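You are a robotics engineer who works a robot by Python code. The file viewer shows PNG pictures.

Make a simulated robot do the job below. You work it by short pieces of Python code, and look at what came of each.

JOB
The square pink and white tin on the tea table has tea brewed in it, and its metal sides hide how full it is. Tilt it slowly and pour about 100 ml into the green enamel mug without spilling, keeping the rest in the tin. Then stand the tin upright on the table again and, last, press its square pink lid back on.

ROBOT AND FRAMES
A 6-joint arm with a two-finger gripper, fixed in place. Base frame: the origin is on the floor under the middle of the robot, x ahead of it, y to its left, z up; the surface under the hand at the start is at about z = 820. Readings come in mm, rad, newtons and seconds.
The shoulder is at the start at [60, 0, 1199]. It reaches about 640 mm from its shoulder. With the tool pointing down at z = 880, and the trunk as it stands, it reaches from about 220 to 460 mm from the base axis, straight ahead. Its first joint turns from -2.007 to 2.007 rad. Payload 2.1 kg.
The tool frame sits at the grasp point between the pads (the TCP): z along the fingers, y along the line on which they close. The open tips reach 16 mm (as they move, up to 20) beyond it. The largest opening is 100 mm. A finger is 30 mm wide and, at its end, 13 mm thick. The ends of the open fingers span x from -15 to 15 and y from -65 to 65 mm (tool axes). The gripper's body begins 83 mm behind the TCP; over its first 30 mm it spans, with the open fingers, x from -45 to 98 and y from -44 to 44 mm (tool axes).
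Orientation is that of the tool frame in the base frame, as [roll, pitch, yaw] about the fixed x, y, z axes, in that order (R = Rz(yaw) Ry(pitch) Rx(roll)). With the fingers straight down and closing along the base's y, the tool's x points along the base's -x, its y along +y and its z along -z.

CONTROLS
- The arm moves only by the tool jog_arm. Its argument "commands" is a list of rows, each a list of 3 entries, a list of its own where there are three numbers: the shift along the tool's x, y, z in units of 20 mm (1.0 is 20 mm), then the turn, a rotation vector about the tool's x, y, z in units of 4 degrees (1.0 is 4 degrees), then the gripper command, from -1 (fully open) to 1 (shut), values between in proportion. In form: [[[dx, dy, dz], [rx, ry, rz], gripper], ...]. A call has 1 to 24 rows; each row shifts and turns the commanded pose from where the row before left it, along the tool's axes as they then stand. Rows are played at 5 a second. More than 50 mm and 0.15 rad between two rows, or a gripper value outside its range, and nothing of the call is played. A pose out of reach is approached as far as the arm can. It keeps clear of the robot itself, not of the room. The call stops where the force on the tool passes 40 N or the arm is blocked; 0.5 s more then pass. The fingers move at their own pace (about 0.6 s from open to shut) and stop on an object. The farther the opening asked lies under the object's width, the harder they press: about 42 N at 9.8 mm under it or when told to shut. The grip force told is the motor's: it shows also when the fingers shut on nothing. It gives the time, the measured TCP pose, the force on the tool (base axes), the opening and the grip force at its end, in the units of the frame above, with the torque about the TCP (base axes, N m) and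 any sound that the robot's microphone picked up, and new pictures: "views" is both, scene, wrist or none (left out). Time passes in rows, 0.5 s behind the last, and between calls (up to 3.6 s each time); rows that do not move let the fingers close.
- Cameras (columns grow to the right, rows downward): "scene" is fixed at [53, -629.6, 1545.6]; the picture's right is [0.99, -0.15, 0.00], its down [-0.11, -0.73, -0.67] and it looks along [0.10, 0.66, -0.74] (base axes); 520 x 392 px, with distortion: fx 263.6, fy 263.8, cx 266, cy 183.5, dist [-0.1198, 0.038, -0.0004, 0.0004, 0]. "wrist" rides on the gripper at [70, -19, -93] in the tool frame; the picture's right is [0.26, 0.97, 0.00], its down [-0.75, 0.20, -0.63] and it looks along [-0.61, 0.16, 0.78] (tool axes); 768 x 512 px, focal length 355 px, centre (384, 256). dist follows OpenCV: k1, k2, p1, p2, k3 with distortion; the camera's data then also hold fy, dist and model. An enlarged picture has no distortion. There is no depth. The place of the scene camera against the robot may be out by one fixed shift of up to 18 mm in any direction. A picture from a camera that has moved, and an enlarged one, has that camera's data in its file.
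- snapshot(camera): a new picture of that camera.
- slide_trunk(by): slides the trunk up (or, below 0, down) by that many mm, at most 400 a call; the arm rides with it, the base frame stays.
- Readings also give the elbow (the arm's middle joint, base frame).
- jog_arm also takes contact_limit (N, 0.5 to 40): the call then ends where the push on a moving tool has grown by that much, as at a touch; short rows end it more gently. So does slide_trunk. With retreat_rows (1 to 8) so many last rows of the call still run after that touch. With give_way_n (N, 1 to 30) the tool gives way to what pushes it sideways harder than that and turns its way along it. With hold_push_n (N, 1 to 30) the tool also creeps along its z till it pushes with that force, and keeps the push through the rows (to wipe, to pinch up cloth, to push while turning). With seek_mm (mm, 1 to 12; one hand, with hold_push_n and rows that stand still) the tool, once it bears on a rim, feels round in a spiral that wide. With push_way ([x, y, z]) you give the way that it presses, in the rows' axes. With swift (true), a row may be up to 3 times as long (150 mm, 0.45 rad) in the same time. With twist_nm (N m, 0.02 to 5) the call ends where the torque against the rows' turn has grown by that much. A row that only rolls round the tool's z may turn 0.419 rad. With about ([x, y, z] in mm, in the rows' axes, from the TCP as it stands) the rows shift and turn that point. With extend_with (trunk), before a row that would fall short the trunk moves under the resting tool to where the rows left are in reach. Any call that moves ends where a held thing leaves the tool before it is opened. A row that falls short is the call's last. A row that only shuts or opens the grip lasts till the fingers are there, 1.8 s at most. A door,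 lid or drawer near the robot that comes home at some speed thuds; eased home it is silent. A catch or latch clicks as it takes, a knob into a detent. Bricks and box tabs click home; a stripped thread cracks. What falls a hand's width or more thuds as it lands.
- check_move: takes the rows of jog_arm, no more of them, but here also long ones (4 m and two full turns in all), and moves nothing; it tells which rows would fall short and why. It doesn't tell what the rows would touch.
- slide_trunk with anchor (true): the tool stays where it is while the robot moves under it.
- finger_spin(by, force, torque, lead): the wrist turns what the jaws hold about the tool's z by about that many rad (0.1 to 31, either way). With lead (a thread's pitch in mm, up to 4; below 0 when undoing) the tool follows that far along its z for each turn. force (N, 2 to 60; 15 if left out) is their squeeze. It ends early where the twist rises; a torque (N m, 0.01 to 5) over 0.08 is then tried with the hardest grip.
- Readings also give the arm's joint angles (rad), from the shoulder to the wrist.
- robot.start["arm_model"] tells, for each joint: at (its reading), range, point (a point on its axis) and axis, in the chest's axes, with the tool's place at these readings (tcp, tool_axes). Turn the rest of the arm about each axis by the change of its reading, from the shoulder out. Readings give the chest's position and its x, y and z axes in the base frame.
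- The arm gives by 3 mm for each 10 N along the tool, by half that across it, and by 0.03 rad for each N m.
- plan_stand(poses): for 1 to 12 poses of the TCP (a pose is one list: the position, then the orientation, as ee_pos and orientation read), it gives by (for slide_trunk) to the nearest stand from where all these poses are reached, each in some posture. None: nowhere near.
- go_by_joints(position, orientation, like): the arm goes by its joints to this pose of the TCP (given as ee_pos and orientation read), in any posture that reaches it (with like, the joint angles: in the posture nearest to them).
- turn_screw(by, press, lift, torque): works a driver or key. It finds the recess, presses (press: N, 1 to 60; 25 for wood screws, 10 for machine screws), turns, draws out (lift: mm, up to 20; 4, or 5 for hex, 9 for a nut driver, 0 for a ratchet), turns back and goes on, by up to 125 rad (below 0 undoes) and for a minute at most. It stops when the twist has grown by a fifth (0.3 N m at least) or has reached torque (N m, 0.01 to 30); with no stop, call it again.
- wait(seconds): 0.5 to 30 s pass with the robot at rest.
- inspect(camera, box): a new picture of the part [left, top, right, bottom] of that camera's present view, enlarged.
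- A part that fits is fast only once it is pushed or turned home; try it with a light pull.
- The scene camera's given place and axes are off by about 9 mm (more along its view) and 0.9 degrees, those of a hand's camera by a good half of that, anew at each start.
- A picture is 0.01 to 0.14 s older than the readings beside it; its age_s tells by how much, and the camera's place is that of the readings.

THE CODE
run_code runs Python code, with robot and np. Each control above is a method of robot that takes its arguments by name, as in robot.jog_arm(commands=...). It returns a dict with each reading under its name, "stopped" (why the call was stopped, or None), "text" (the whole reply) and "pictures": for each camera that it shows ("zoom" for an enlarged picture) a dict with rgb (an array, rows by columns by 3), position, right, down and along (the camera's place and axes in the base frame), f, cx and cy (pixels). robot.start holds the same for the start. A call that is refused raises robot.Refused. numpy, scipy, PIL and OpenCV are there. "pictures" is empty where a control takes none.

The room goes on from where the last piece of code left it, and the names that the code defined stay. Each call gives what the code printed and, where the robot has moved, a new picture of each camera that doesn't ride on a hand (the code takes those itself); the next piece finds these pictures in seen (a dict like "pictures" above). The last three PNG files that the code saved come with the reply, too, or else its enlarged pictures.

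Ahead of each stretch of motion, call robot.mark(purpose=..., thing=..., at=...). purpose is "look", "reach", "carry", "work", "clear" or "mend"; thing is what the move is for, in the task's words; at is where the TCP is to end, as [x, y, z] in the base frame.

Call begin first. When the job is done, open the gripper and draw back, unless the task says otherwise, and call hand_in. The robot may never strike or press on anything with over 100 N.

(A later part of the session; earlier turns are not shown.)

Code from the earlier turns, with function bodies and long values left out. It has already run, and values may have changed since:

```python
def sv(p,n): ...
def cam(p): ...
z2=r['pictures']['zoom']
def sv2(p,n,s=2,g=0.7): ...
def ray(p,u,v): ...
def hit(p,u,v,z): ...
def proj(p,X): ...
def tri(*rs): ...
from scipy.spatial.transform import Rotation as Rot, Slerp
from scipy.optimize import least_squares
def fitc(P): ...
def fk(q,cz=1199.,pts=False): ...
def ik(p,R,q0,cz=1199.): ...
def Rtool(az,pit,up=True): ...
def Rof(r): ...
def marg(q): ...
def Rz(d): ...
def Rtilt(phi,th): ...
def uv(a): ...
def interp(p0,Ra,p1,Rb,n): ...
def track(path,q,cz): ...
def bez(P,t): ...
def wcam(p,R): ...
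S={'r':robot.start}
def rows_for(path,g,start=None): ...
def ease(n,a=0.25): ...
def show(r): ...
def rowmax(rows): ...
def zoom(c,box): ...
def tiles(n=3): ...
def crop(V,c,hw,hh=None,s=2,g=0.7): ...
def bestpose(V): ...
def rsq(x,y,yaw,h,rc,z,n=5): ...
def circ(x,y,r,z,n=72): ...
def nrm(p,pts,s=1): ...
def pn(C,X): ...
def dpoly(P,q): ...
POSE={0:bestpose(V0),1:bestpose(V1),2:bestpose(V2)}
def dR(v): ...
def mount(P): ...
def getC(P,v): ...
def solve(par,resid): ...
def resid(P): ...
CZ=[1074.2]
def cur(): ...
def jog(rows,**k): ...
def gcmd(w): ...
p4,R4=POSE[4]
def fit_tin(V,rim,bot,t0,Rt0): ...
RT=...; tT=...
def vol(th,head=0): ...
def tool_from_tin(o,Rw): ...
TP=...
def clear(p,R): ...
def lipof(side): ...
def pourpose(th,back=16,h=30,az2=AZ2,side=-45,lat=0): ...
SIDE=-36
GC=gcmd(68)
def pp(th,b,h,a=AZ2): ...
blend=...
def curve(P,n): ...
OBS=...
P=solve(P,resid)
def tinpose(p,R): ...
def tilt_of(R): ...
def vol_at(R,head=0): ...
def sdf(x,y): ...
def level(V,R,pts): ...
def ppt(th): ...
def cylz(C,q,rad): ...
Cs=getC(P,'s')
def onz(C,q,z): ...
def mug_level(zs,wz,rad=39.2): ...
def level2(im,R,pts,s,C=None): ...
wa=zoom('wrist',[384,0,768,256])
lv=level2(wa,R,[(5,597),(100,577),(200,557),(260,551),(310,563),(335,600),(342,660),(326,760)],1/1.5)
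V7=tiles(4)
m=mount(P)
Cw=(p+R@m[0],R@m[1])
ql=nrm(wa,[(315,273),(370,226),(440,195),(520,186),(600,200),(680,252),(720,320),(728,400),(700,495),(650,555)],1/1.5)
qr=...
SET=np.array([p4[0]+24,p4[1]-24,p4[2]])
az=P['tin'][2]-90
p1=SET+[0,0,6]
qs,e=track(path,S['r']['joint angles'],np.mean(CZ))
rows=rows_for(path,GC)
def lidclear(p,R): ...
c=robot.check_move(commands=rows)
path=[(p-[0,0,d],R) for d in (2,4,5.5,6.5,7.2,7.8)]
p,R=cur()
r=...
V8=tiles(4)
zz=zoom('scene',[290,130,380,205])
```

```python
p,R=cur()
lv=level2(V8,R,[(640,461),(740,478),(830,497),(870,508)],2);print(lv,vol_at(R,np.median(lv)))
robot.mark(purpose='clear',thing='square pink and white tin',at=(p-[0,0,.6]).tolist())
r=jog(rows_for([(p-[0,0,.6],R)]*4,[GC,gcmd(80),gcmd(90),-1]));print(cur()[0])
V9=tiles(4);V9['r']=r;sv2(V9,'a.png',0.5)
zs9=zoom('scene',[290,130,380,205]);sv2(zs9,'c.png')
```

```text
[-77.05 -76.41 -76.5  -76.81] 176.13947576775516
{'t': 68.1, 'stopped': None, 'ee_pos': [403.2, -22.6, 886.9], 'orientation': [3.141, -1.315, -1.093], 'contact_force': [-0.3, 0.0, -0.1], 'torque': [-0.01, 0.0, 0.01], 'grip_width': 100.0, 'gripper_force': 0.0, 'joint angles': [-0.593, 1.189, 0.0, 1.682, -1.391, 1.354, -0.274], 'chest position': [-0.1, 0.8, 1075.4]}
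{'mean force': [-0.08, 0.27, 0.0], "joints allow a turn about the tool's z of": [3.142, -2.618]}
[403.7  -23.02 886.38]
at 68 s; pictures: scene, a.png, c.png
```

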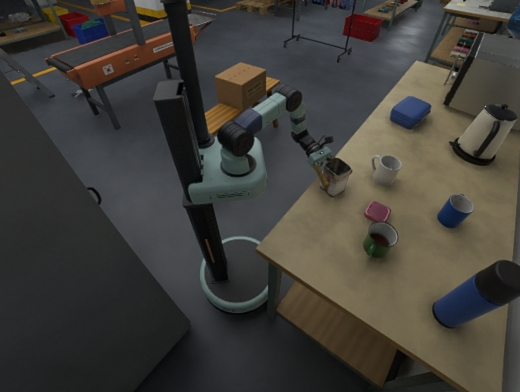

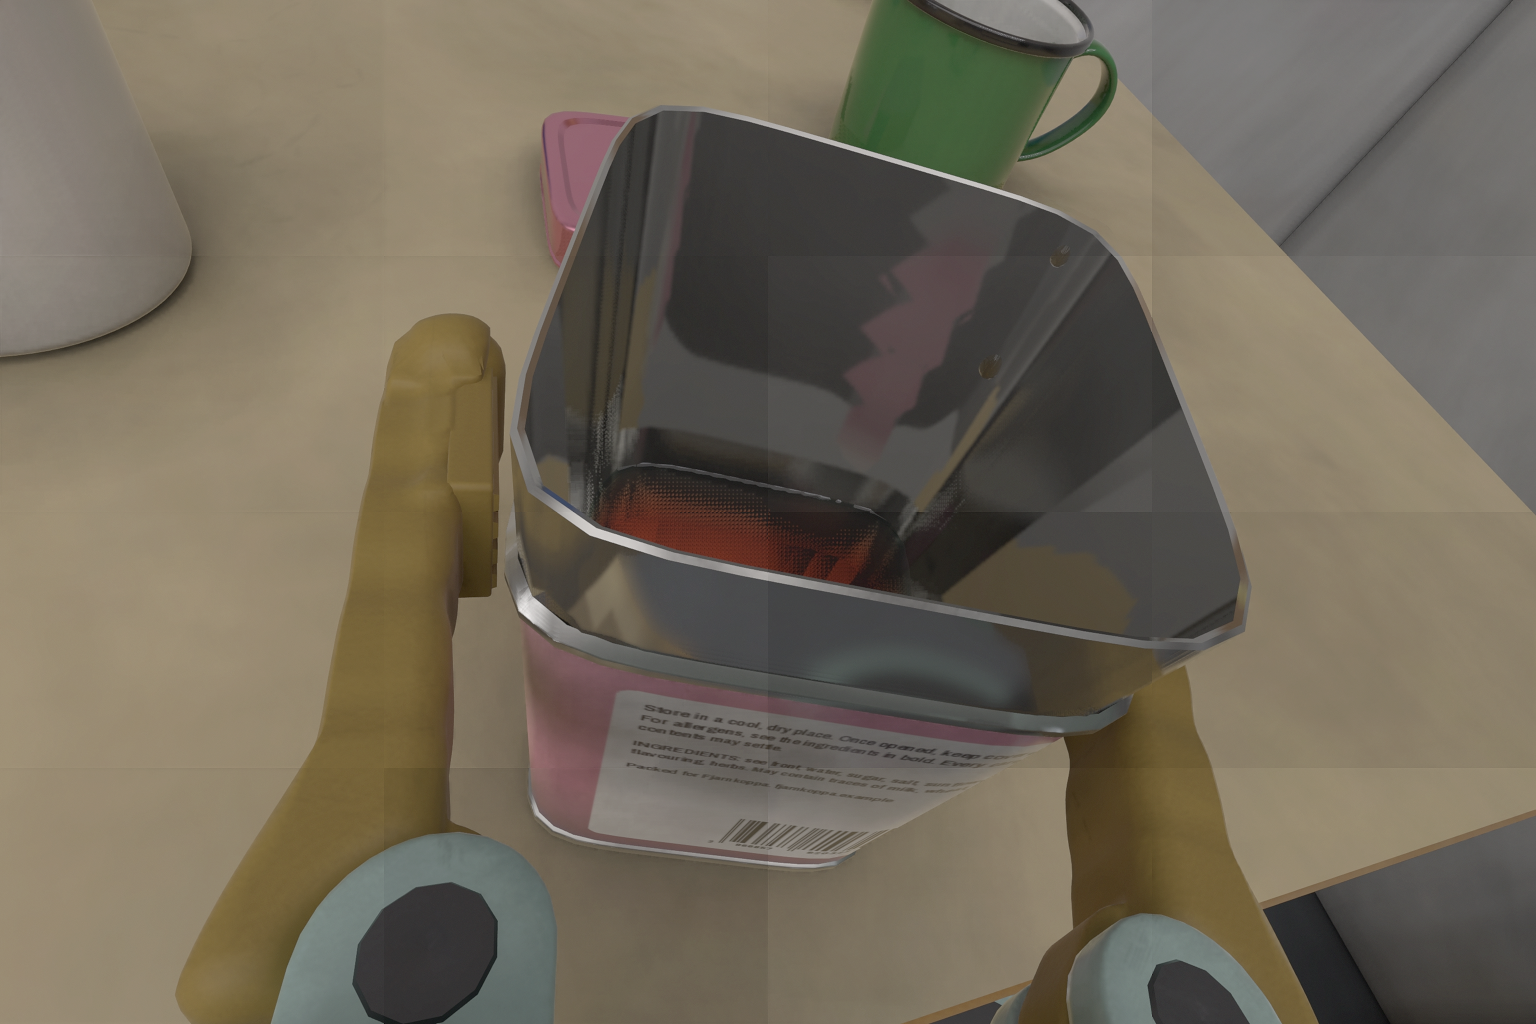

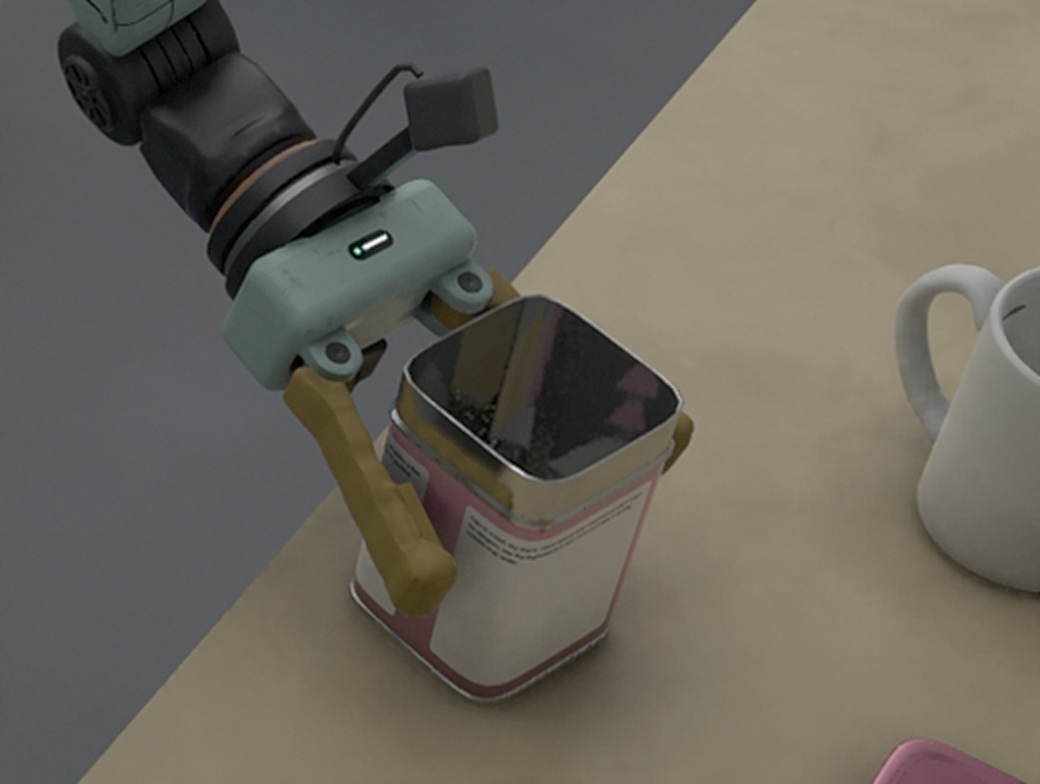

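```python
POSE[9]=bestpose(V9);P['v9']=np.zeros(6);P['tin2']=np.array([400,-16,27.2])
_curve2=curve
def curve(P,n):
    if n=='rim2': return rsq(*P['tin2'],*P['tin'][3:])
    return _curve2(P,n)
OBS+=[(9,'rim2',nrm(V9,[(662,109),(632,121),(615,150),(567,262),(525,376),(518,430),(533,487),(594,528),(673,555),(900,597),(1090,634),(1185,645),(1240,627),(1244,584),(1232,534),(1180,393),(1137,296),(1119,260),(1094,231),(1052,210),(880,156),(700,110)],2)),
 (9,'mug',nrm(V9,[(915,3),(960,28),(1010,46),(1060,51),(1085,40),(1083,18),(1070,2)],2)),
 ('s','rim2',nrm(zs9,[(405,372),(413,355),(460,328),(513,300),(540,296),(566,304),(620,345),(674,387),(684,404),(677,421),(625,449),(570,476),(542,480),(515,472),(460,428),(414,390)],.5))]
P=solve(P,resid)
def grip_pts(w):
    ty=w/2
    f=[[x,s*(y+(z-15)*(ty-24)/90),z] for x in np.arange(-15,16,5) for y in (ty,ty+7,ty+14) for s in(-1,1) for z in np.arange(-78,19,4)]
    b=[[x,y,z] for x in np.arange(-45,30,5) for y in np.arange(-55,56,5) for z in np.arange(-230,-78,6)]
    return np.array(f,float),np.array(b,float)
def tinclear(p,R,w=100,top=933):
    o=[]
    for X in grip_pts(w):
        X=(X@R.T+p-np.r_[P['tin2'][:2],0])@Rz(P['tin2'][2])
        d=np.linalg.norm(np.maximum(np.c_[abs(X[:,:2])-37.5,X[:,2]-top],0),axis=1);o.append(int(round(d.min())))
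    return o
azl=P['lid'][2]-90;Rl=Rtool(azl,60)
GL=np.r_[P['lid'][:2],843.7]+uv(azl)*3
preL=GL+[0,0,42]-uv(azl)*6
p,R=cur();sl=Slerp([0,1],Rot.from_matrix([R,Rl]))
path=[(bez([p,p-uv(az)*50+[0,0,90],p+uv(az)*30+[0,0,150],preL+[0,0,90]-uv(azl)*25,preL],t),sl(np.clip((t-.12)/.8,0,1)).as_matrix()) for t in ease(20,.25)]
qs,e=track(path,S['r']['joint angles'],np.mean(CZ))
for (a,b),q in zip(path,qs): print(a,tinclear(a,b),q)
rows=rows_for(path,-1);print(rowmax(rows),e,tinclear(p,R),tinclear(GL,Rl))
c=robot.check_move(commands=rows+rows_for([(GL,Rl)],-1,path[-1]));print(c['text'])
```

```text
rms 1.653299065675639
cm [ 3.03 -3.93 -0.67 -0.36 -0.17  0.46] +- [0.54 0.23 0.88 0.06 0.06 0.08]
sc [ 7.51 -2.56  9.65  0.73 -0.16 -0.39] +- [3.82 3.35 3.56 0.24 0.24 0.15]
v0 [ 0.   -0.42  0.03  0.04 -0.01 -0.04] +- [0.44 0.55 0.44 0.07 0.07 0.06]
v1 [-0.09  0.32  0.2  -0.04 -0.01  0.03] +- [0.31 0.36 0.38 0.06 0.05 0.07]
v2 [ 0.28 -0.3   0.61  0.   -0.07 -0.02] +- [0.31 0.36 0.33 0.06 0.07 0.07]
tin [374.71   8.34  27.23  35.87  12.54 932.7 ] +- [0.4  0.56 0.12 0.08 0.14 0.63]
tab [818.69] +- [0.69]
mug [ 463.49 -277.62   43.2   897.55] +- [0.57 0.59 0.13 0.67]
lid [ 522.24 -156.84   44.87   38.14   12.64  836.7    31.83   11.53] +- [0.56 0.61 0.46 0.23 0.84 0.84 0.29 1.28]
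lev [875.47] +- [0.64]
f0 [ 10.32  42.9  -20.86] +- [0.22 0.33 0.75]
co [  88.   -225.28] +- [1.17 1.63]
cap [ 11.95  32.05 -74.11   4.71] +- [0.59 0.33 0.84 0.08]
v3 [-0.01  0.48  0.33  0.06  0.08 -0.01] +- [0.26 0.32 0.31 0.07 0.06 0.07]
v5 [ 0.62  0.28 -0.07 -0.01 -0.04 -0.02] +- [0.4  0.4  0.39 0.08 0.08 0.08]
v6 [-0.34  0.04 -0.9   0.    0.    0.01] +- [0.38 0.4  0.5  0.07 0.08 0.08]
mb [ 38.   822.93] +- [0.5  1.46]
mi [ 38.59 895.02] +- [0.26 0.76]
v9 [-0.38 -0.4  -0.42 -0.07  0.05  0.07] +- [0.39 0.45 0.31 0.08 0.06 0.07]
tin2 [399.83 -18.01  26.96] +- [0.51 0.71 0.16]
[403.1  -21.87 888.77] [0, 28] [-0.6   1.18  0.    1.69 -1.38  1.36 -0.28]
[401.51 -18.76 895.85] [0, 33] [-0.61  1.15  0.    1.71 -1.37  1.36 -0.29]
[399.48 -14.76 907.26] [0, 40] [-0.63  1.1   0.    1.73 -1.35  1.37 -0.31]
[397.93 -11.46 922.32] [0, 47] [-0.64  1.04  0.    1.76 -1.34  1.38 -0.34]
[398.07 -10.82 939.84] [0, 52] [-0.63  0.93  0.    1.83 -1.33  1.34 -0.39]
[400.9  -14.28 956.51] [11, 55] [-0.6   0.8   0.    1.9  -1.33  1.28 -0.48]
[406.32 -21.46 969.86] [19, 54] [-0.55  0.69  0.    1.94 -1.34  1.2  -0.57]
[414.06 -31.7  979.59] [27, 56] [-0.48  0.61  0.    1.96 -1.34  1.12 -0.68]
[423.77 -44.31 985.49] [33, 60] [-0.4   0.55  0.    1.95 -1.33  1.03 -0.8 ]
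[435.1  -58.63 987.42] [42, 65] [-0.31  0.52  0.    1.91 -1.3   0.93 -0.94]
[447.61 -74.   985.35] [48, 68] [-0.21  0.51  0.    1.85 -1.25  0.83 -1.09]
[460.82 -89.75 979.32] [55, 68] [-0.12  0.54  0.    1.77 -1.17  0.74 -1.26]
[ 474.22 -105.25  969.48] [62, 64] [-0.03  0.6   0.    1.67 -1.05  0.67 -1.45]
[ 487.21 -119.84  956.02] [68, 57] [ 0.04  0.68  0.    1.55 -0.9   0.63 -1.67]
[ 499.19 -132.9   939.26] [75, 51] [ 0.11  0.77  0.    1.4  -0.72  0.61 -1.91]
[ 508.54 -142.82  921.68] [80, 51] [ 0.16  0.88  0.    1.26 -0.56  0.63 -2.11]
[ 514.53 -149.03  906.59] [82, 51] [ 0.19  0.96  0.    1.16 -0.49  0.64 -2.2 ]
[ 517.96 -152.53  895.17] [83, 50] [ 0.19  1.    0.    1.12 -0.5   0.63 -2.2 ]
[ 519.63 -154.22  888.09] [83, 48] [ 0.2   1.03  0.    1.1  -0.5   0.62 -2.2 ]
[ 520.12 -154.71  885.7 ] [84, 48] [ 0.2   1.04  0.    1.09 -0.5   0.62 -2.2 ]
(np.float64(24.38867902558893), np.float64(0.07039557472858003)) 0.0006668704786503269 [0, 27] [89, 32]
every row is in reach
at 68 s; pictures: scene
```

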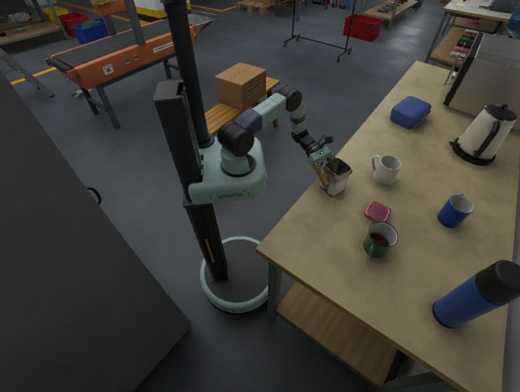

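```python
def grip_pts(w):
    ty=w/2
    f=[[x,s*(y+(z-8)*(ty-26)/85+(5 if (z<-22 and y==ty) else 0)),z] for x in np.arange(-15,16,5) for y in (ty,ty+7,ty+14) for s in(-1,1) for z in np.arange(-78,19,4)]
    b=[[x,y,z] for x in np.arange(-45,30,5) for y in np.arange(-55,56,5) for z in np.arange(-230,-78,6)]
    return np.array(f,float),np.array(b,float)
path=[(bez([p,p-uv(az)*60+[0,0,60],p-uv(az)*35+[0,0,135],preL+[0,0,150]-uv(azl)*110,preL+[0,0,80]-uv(azl)*20,preL],t),sl(np.clip((t-.22)/.72,0,1)).as_matrix()) for t in ease(20,.25)]
print([tinclear(*x) for x in path])
rows=rows_for(path,-1);print(rowmax(rows))
c=robot.check_move(commands=rows);print(c['text'])
if c['text'].startswith('every') and min(min(tinclear(*x)) for x in path)>=1:
    robot.mark(purpose='reach',thing='square pink lid',at=GL.tolist())
    r=jog(rows);print(cur()[0],preL)
    V10=tiles(4);V10['r']=r;sv2(V10,'a.png',0.5)
    zz=zoom('scene',[300,140,430,265]);sv2(zz,'c.png')
    zs10=zoom('scene',[290,130,380,205]);sv2(zs10,'b.png')
```

```text
[[1, 29], [3, 35], [3, 45], [3, 56], [5, 65], [12, 69], [22, 68], [33, 67], [40, 68], [45, 71], [52, 74], [58, 75], [64, 71], [71, 63], [76, 54], [80, 51], [83, 52], [83, 50], [83, 49], [84, 48]]
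(np.float64(27.788742484282967), np.float64(0.07821730525397796))
every row is in reach
{'t': 72.7, 'stopped': None, 'ee_pos': [520.2, -152.8, 885.8], 'orientation': [-3.139, -0.525, -0.788], 'contact_force': [-0.6, 0.3, -0.3], 'torque': [0.03, 0.02, -0.02], 'grip_width': 100.0, 'gripper_force': 0.0, 'joint angles': [0.195, 1.035, 0.0, 1.107, -0.504, 0.613, -2.192], 'chest position': [-0.1, 0.7, 1075.3]}
{"joints allow a turn about the tool's z of": [5.061, -0.698]}
[ 519.7  -153.08  886.05] [ 520.12 -154.71  885.7 ]
at 73 s; pictures: scene, a.png, c.png, b.png
```

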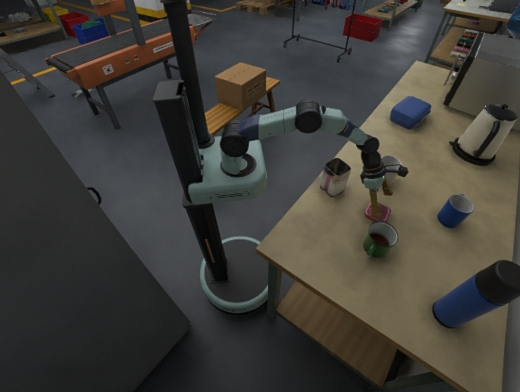

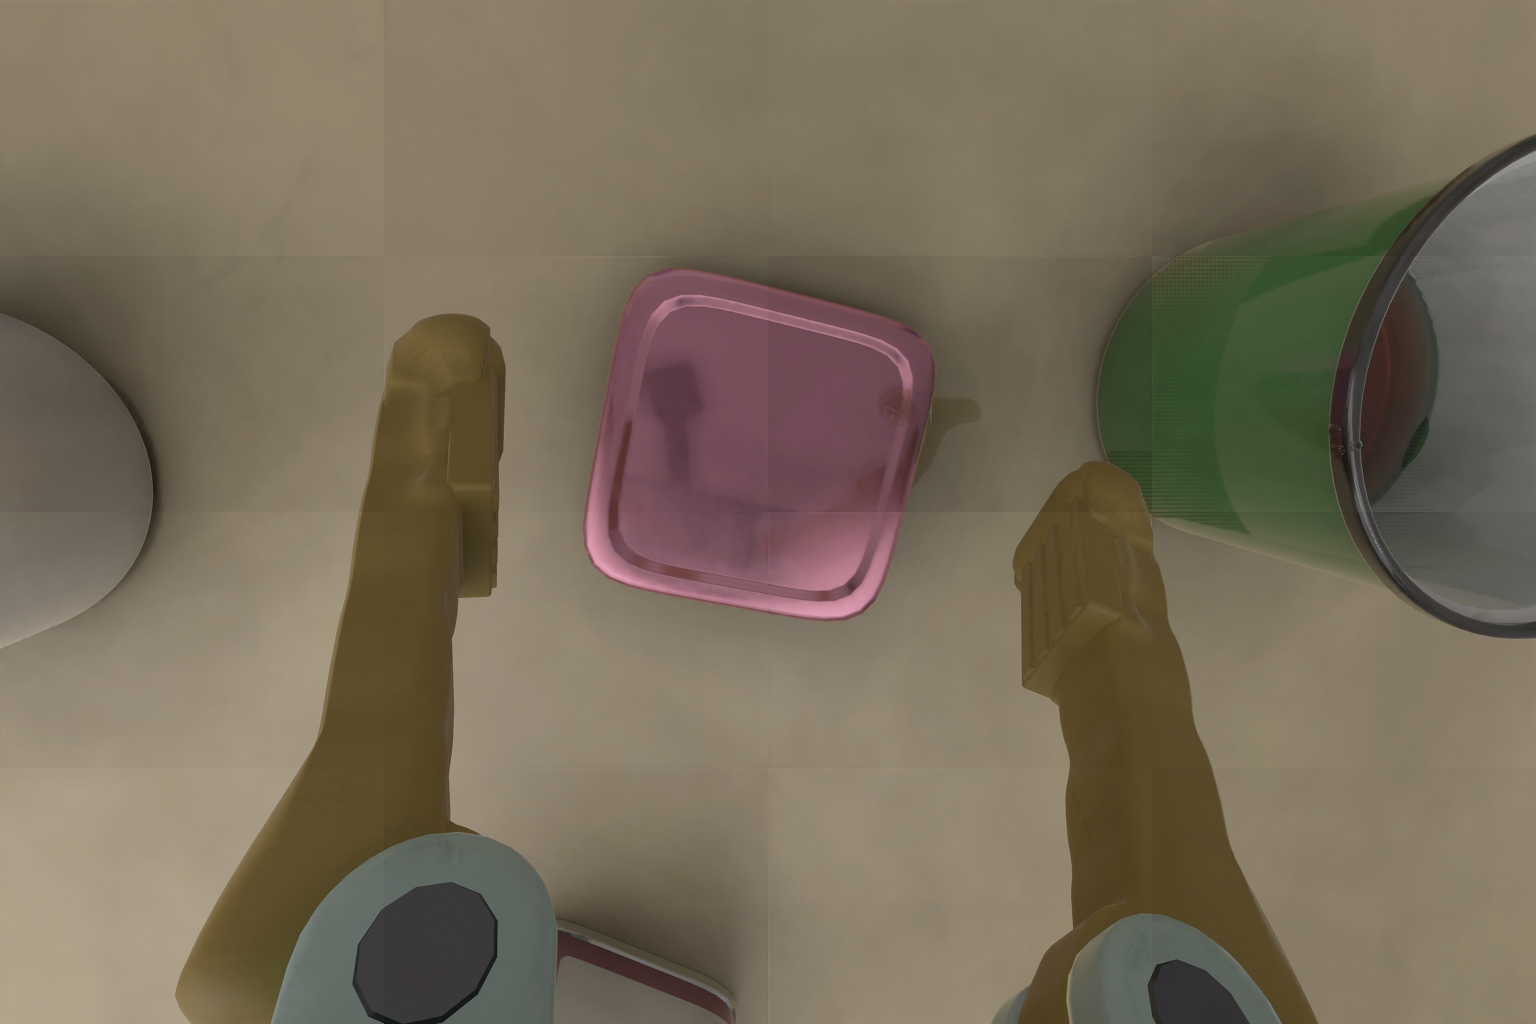

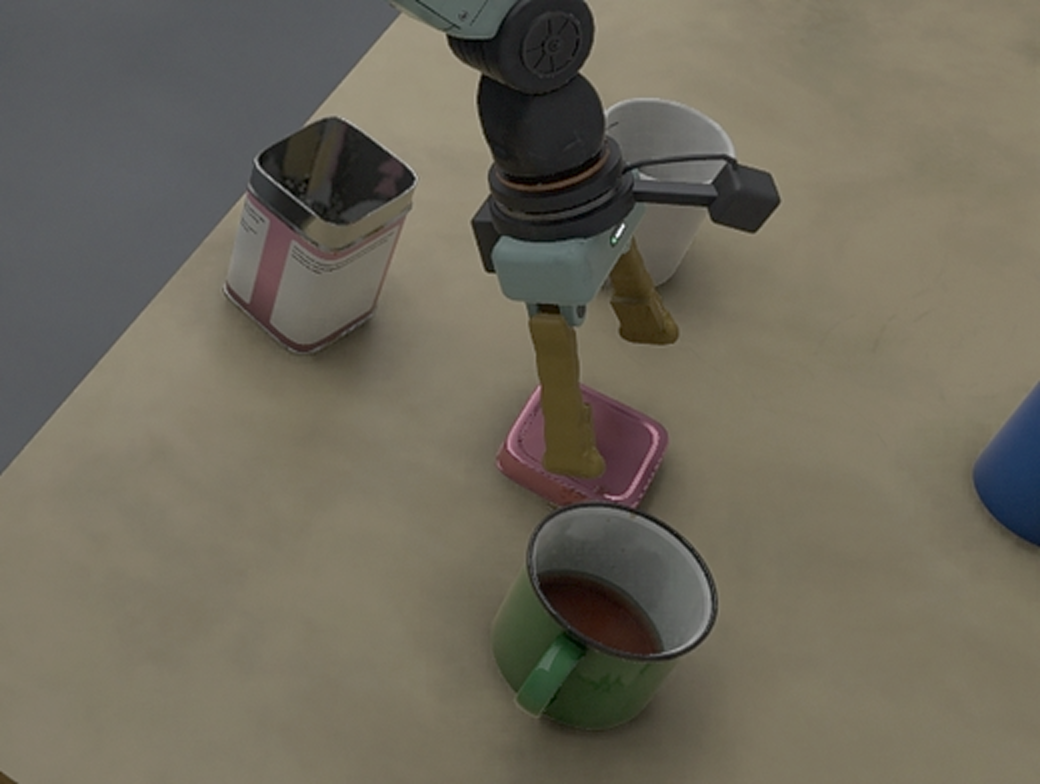

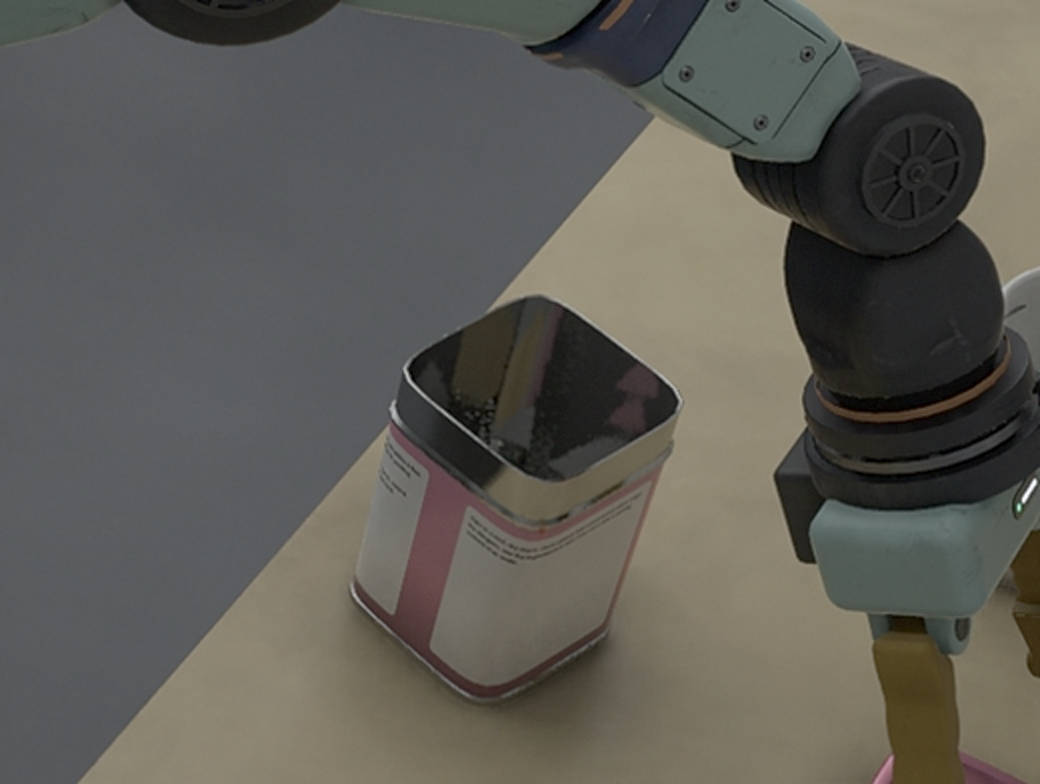

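```python
POSE[10]=bestpose(V10);P['v10']=np.zeros(6);P['lo']=np.array([37,12.])
_curve3=curve
def curve(P,n):
    if n=='lido': return rsq(*P['lid'][:3],*P['lo'],P['lid'][5]-2.5)
    return _curve3(P,n)
OBS+=[(10,'lido',nrm(V10,[(680,268),(650,273),(632,294),(607,385),(584,530),(589,560),(608,578),(700,601),(815,620),(850,618),(874,600),(906,505),(934,385),(933,350),(915,330),(800,293)],2)),
(10,'lidr',nrm(V10,[(690,300),(662,310),(648,340),(630,420),(614,530),(622,556),(645,570),(730,585),(820,597),(848,591),(865,562),(890,475),(908,390),(900,358),(875,343),(780,319)],2)),
(10,'mug',nrm(V10,[(1530,147),(1450,202),(1385,285),(1350,370),(1344,450),(1368,540),(1420,600),(1480,626),(1530,630)],2))]
P=solve(P,resid)
for v,n,q in OBS[-6:]: print(v,n,(dpoly(pn(getC(P,v),curve(P,n)),q)*1000).round(1))
sv2(zoom('wrist',[400,170,535,260]),'b.png',1)
azl=P['lid'][2]-90;Rl=Rtool(azl,60)
GL=np.r_[P['lid'][:2],843.5]+uv(azl)*3
p,R=cur();sl=Slerp([0,1],Rot.from_matrix([R,Rl]))
path=[(bez([p,GL+[0,0,20],GL],t),sl(min(1,2*t)).as_matrix()) for t in ease(9,.3)]
robot.mark(purpose='reach',thing='square pink lid',at=GL.tolist())
r=jog(rows_for(path,-1),contact_limit=5);print(cur()[0],GL)
V11=tiles(4);V11['r']=r;sv2(V11,'a.png',0.5)
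zz=zoom('scene',[345,180,415,233]);sv2(zz,'c.png')
```

```text
rms 1.6636930261083476
cm [ 3.08 -3.98 -0.48 -0.39 -0.16  0.46] +- [0.49 0.22 0.76 0.06 0.05 0.07]
sc [ 8.03 -2.56  8.39  0.78 -0.16 -0.4 ] +- [3.69 3.12 3.35 0.22 0.23 0.14]
v0 [ 0.06 -0.54  0.14  0.03 -0.01 -0.01] +- [0.43 0.55 0.45 0.07 0.07 0.06]
v1 [-0.04  0.35  0.26 -0.03  0.    0.05] +- [0.31 0.35 0.39 0.05 0.05 0.07]
v2 [ 0.33 -0.27  0.67  0.02 -0.06 -0.02] +- [0.31 0.35 0.33 0.06 0.06 0.06]
tin [374.83   8.3   27.23  35.86  12.53 932.74] +- [0.35 0.49 0.12 0.08 0.14 0.58]
tab [818.75] +- [0.59]
mug [ 463.42 -277.52   42.96  897.65] +- [0.47 0.52 0.11 0.61]
lid [ 522.42 -156.66   45.22   38.02   12.37  836.61   31.67   10.32] +- [0.41 0.46 0.24 0.22 0.8  0.71 0.16 0.63]
lev [875.5] +- [0.59]
f0 [ 10.32  42.92 -20.68] +- [0.22 0.32 0.67]
co [  88.21 -225.27] +- [1.08 1.56]
cap [ 11.91  32.1  -73.92   4.72] +- [0.59 0.32 0.73 0.08]
v3 [ 0.02  0.55  0.38  0.06  0.09 -0.01] +- [0.24 0.31 0.3  0.07 0.06 0.07]
v5 [ 0.43  0.11 -0.4  -0.01 -0.06 -0.01] +- [0.34 0.36 0.41 0.08 0.09 0.08]
v6 [-0.52 -0.11 -1.46  0.    0.    0.01] +- [0.35 0.35 0.47 0.07 0.08 0.08]
mb [ 37.79 823.36] +- [0.51 1.42]
mi [ 38.48 895.01] +- [0.25 0.7 ]
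v9 [-0.33 -0.42 -0.37 -0.06  0.07  0.07] +- [0.37 0.45 0.3  0.08 0.06 0.07]
tin2 [399.98 -18.12  26.97] +- [0.46 0.65 0.15]
v10 [ 0.01  0.33  0.13 -0.04 -0.03 -0.04] +- [0.35 0.34 0.39 0.08 0.08 0.08]
lo [38.52 14.66] +- [0.15 0.4 ]
9 rim2 [-0.1 -0.3 -1.4  4.3  1.1 -5.5  0.5 -4.5  1.3  0.2  1.9 -1.6  4.1 -2.5 -0.1  4.1 -2.5 -2.3  2.5  0.4  3.8 -0.8]
9 mug [ 3.8  4.1  3.6 -0.6 -2.2  5.5  8.2]
s rim2 [ 0.3  0.6  1.   0.9  0.6  0.9  0.6  0.6  1.   1.7  0.7 -0.7 -0.5  0.7  0.8  0.7]
10 lido [-0.4  2.9 -2.8  0.4 -1.3  2.5 -0.5  0.2 -0.8  0.4 -1.5 -0.  -1.   3.9 -0.6  1.7]
10 lidr [-0.5  0.2 -2.7  1.4 -1.4  4.9  5.7  4.9 -0.2 -0.3 -4.5  0.6 -1.8 -0.6 -1.3  0.2]
10 mug [-1.9 -3.1 -0.7  3.4  1.3 -0.5 -2.6 -2.4  0.3]
{'t': 75.1, 'stopped': None, 'ee_pos': [524.0, -159.2, 841.4], 'orientation': [-3.14, -0.525, -0.788], 'contact_force': [0.8, -0.3, 0.2], 'torque': [-0.04, -0.02, 0.01], 'grip_width': 100.0, 'gripper_force': 0.0, 'joint angles': [0.208, 1.196, 0.0, 1.004, -0.539, 0.559, -2.159], 'chest position': [-0.0, 0.7, 1075.3]}
{"joints allow a turn about the tool's z of": [5.061, -0.873]}
[ 523.93 -159.25  841.62] [ 524.55 -158.77  843.5 ]
at 76 s; pictures: scene, b.png, a.png, c.png
```

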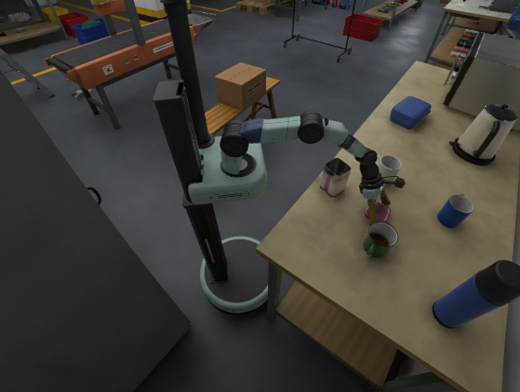

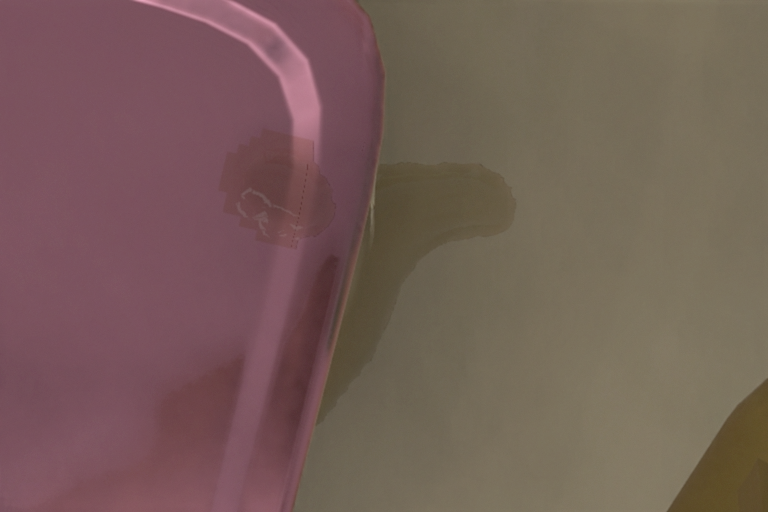

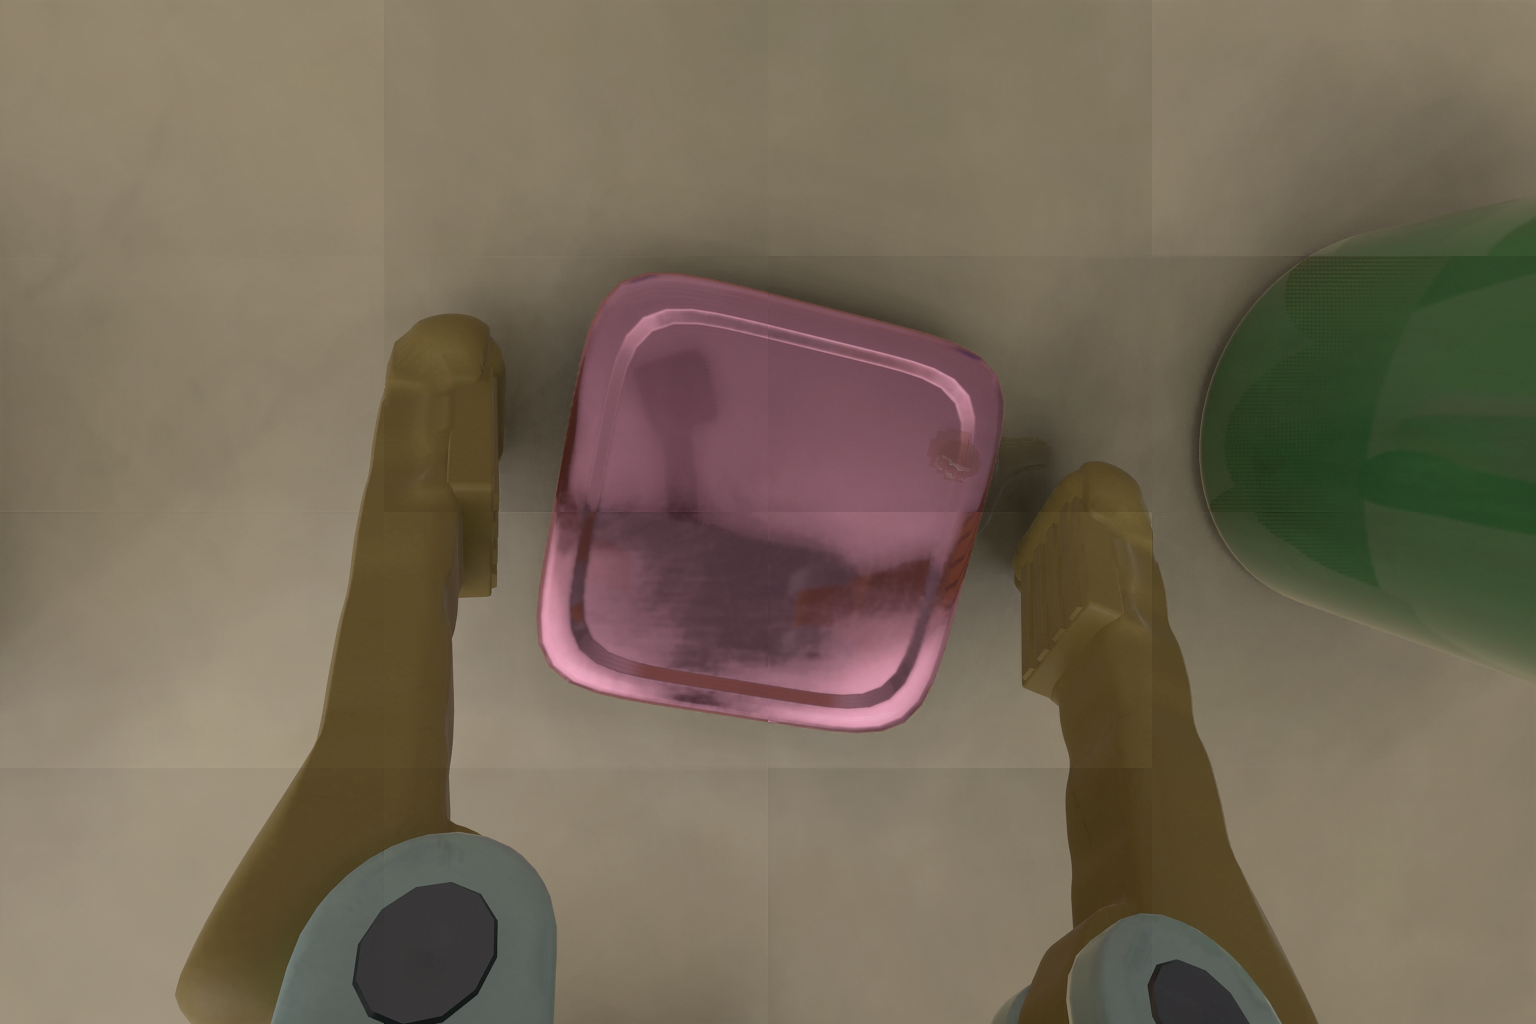

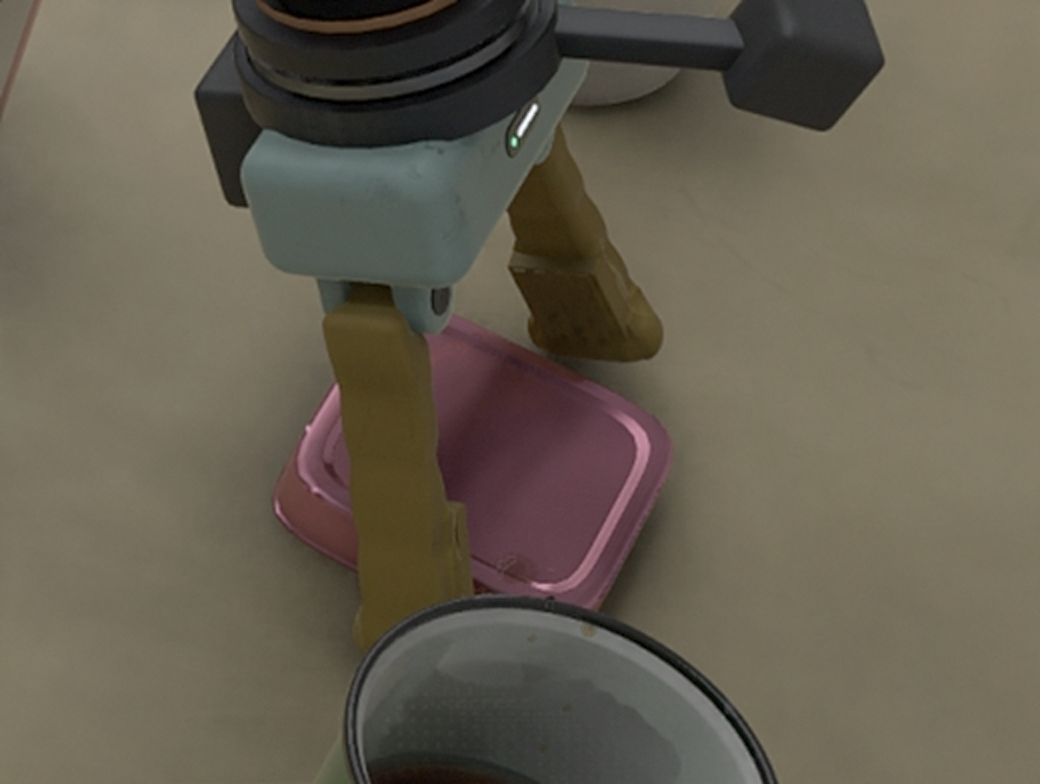

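```python
GC=gcmd(64)
robot.mark(purpose='reach',thing='square pink lid',at=cur()[0].tolist())
r=jog([[[0,0,0],[0,0,0],gcmd(w)] for w in (88,80,74,64,64)]);print(cur()[0])
V12=tiles(4);V12['r']=r
c12=crop(V12,(1540,1000),640,520,1.1);sv(c12,'a.png')
zs12=zoom('scene',[345,180,415,233]);sv2(zs12,'c.png')
```

```text
{'t': 77.5, 'stopped': None, 'ee_pos': [524.2, -159.4, 841.7], 'orientation': [-3.139, -0.525, -0.785], 'contact_force': [-0.3, 0.5, 0.2], 'torque': [0.01, -0.07, -0.03], 'grip_width': 82.0, 'gripper_force': 40.9, 'joint angles': [0.208, 1.194, 0.0, 1.004, -0.543, 0.557, -2.155], 'chest position': [-0.1, 0.6, 1075.4]}
{'mean force': [-0.19, 0.02, 0.24], "joints allow a turn about the tool's z of": [5.061, -0.873]}
[ 524.61 -159.58  842.61]
at 78 s; pictures: scene, a.png, c.png
```

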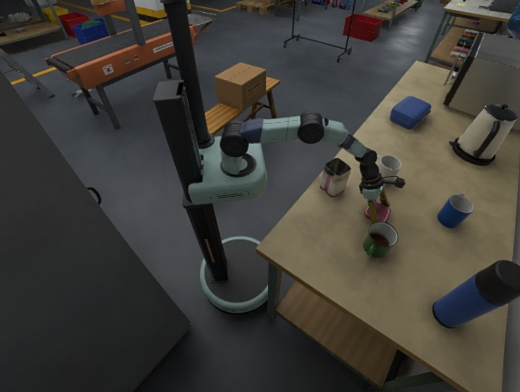

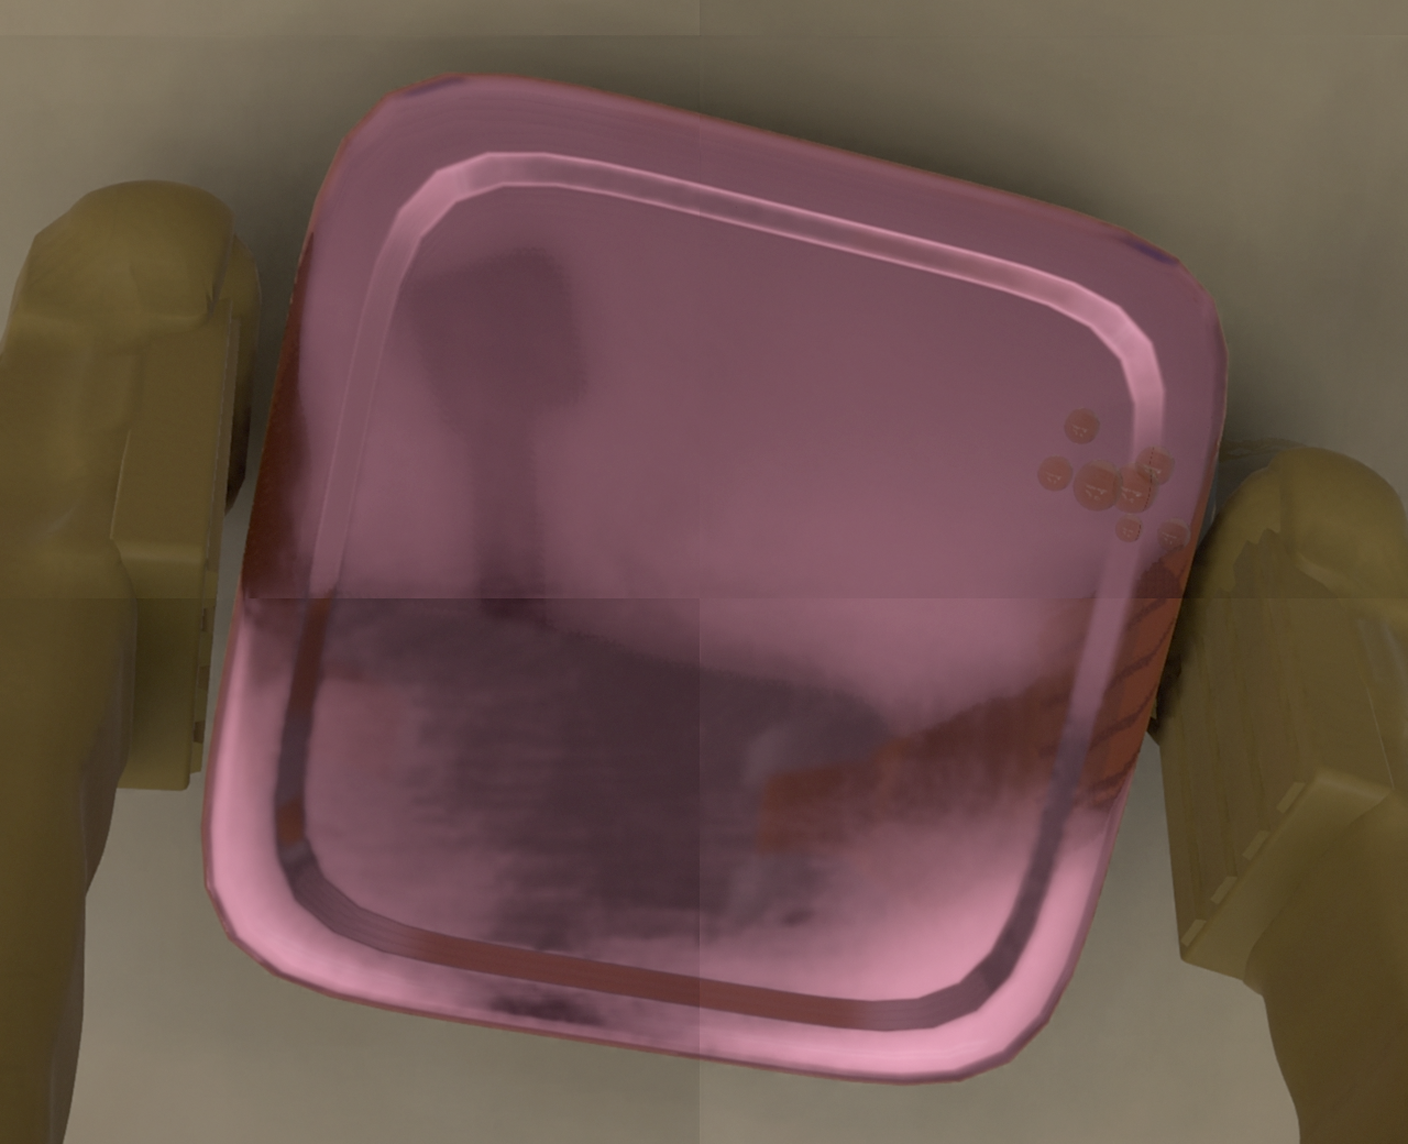

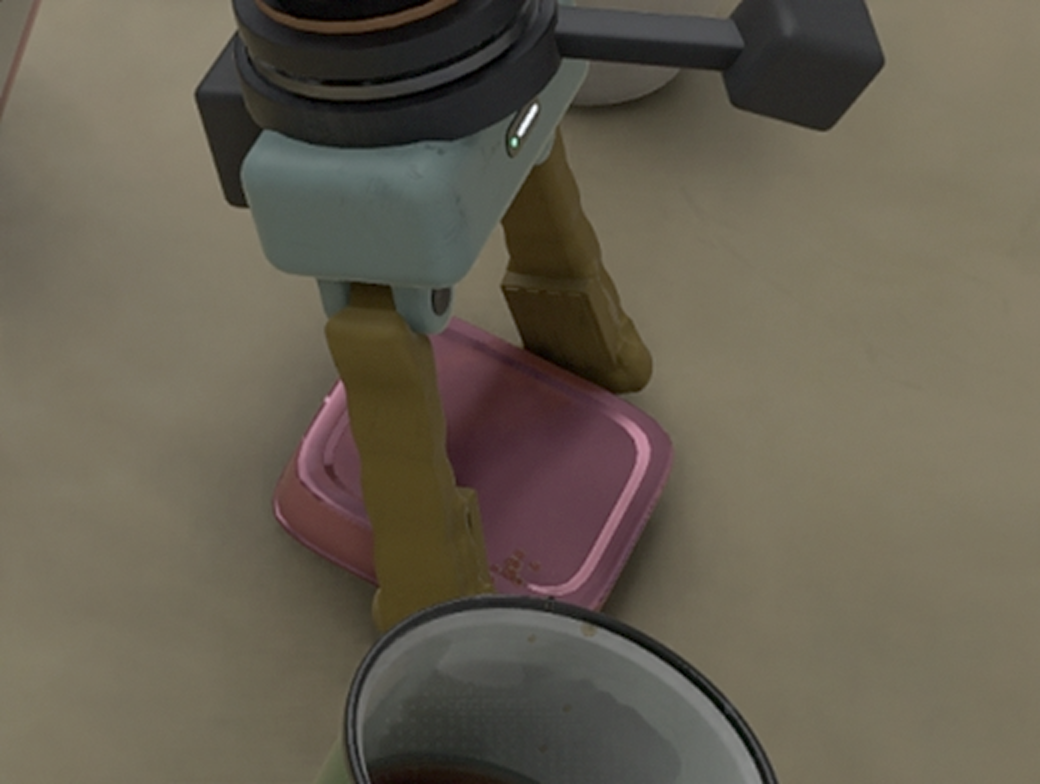

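```python
POSE[12]=bestpose(V12);p12,R12=POSE[12];m=mount(P);C12=(p12+R12@m[0],R12@m[1])
LO=[(530,77),(455,73),(390,93),(343,138),(318,198),(268,440),(203,820),(205,885),(228,938),(272,975),(338,1000),(600,1044),(885,1084),(957,1082),(1012,1062),(1050,1022),(1073,972),(1120,818),(1218,455),(1227,358),(1218,302),(1185,259),(1125,228),(850,155)]
LR=[(545,170),(495,168),(450,183),(412,222),(390,270),(340,500),(291,790),(292,850),(312,892),(355,922),(410,940),(630,980),(860,1014),(920,1015),(970,1000),(1005,965),(1025,915),(1090,675),(1147,450),(1149,397),(1137,352),(1105,316),(1050,290),(800,226)]
def fit_flat(C,q,z,x0):
    s=least_squares(lambda x:dpoly(pn(C,rsq(*x,z)),q)*1000,x0);return s.x,np.sqrt(np.mean(s.fun**2)).round(2)
fo=fit_flat(C12,nrm(c12,LO),834.3,[522,-157,45,38,14]);fr_=fit_flat(C12,nrm(c12,LR),836.6,[522,-157,45,32,10]);print(fo,fr_,p12)
lc=(fo[0][:3]+fr_[0][:3])/2
# lid frame: origin at the middle of its lower edge
tL=R12.T@(np.r_[lc[:2],P['tab'][0]]-p12);RL=R12.T@Rz(lc[2]-90);print(tL,Rot.from_matrix(RL).as_euler('xyz',degrees=True))
def lidpose(o,a): 
    R=Rz(a)@RL.T;return o-R@tL,R
azt=P['tin2'][2]-90;TOP=np.r_[P['tin2'][:2],P['tin'][5]]
p1,R1=lidpose(TOP+uv(azt)*40+[0,0,20],azt)
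p,R=cur();sl=Slerp([0,1],Rot.from_matrix([R,R1]))
path=[(bez([p,p+[0,0,90],p1+uv(-45)*85+[0,0,18],p1],t),sl(np.clip((t-.2)/.8,0,1)).as_matrix()) for t in ease(18,.3)]
def lid_tin(p,R):
    X=((rsq(0,0,0,39,14,0)@RL.T+tL)@R.T+p-np.r_[P['tin2'][:2],0])@Rz(P['tin2'][2])
    return int(np.linalg.norm(np.maximum(np.c_[abs(X[:,:2])-37.5,X[:,2]-933],0),axis=1).min())
cl=[tinclear(*x,82)+[lid_tin(*x)] for x in path];print(cl)
rows=rows_for(path,GC);print(rowmax(rows))
c=robot.check_move(commands=rows);print(c['text'])
if c['text'].startswith('every') and np.min(cl)>12:
    robot.mark(purpose='carry',thing='square pink lid, onto the tin',at=lidpose(TOP,azt)[0].tolist())
    r=jog(rows);print(cur()[0],p1)
    V13=tiles(4);V13['r']=r;sv2(V13,'a.png',0.5)
    c13=crop(V13,(1540,1000),640,520,1.1);sv(c13,'b.png')
    zz=zoom('scene',[300,130,430,255]);sv2(zz,'c.png')
```

```text
(array([ 521.83, -157.54,   45.01,   38.44,   13.41]), np.float64(1.25)) (array([ 522.16, -157.48,   44.85,   31.63,   10.8 ]), np.float64(1.21)) [ 524.5  -159.57  843.11]
[-15.02   0.35  19.46] [179.86 -30.12   0.08]
[[89, 33, 99], [89, 35, 99], [88, 40, 98], [86, 45, 96], [84, 50, 93], [85, 54, 87], [86, 57, 80], [86, 62, 71], [84, 68, 60], [78, 76, 48], [71, 83, 36], [62, 89, 26], [50, 93, 22], [39, 94, 22], [30, 93, 22], [24, 92, 21], [22, 91, 20], [22, 91, 19]]
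(np.float64(18.84732424919567), np.float64(0.03109173340558807))
every row is in reach
{'t': 81.5, 'stopped': None, 'ee_pos': [419.4, -55.9, 978.3], 'orientation': [-3.138, -0.523, -1.099], 'contact_force': [0.3, -0.2, 0.4], 'torque': [-0.03, 0.0, -0.01], 'grip_width': 82.0, 'gripper_force': 41.4, 'joint angles': [-0.133, 0.475, 0.0, 1.681, -0.642, 0.901, -1.525], 'chest position': [-0.0, 0.8, 1075.4]}
{"joints allow a turn about the tool's z of": [4.538, -1.396]}
[419.37 -56.16 978.41] [419.86 -56.51 977.1 ]
at 82 s; pictures: scene, a.png, b.png, c.png
```

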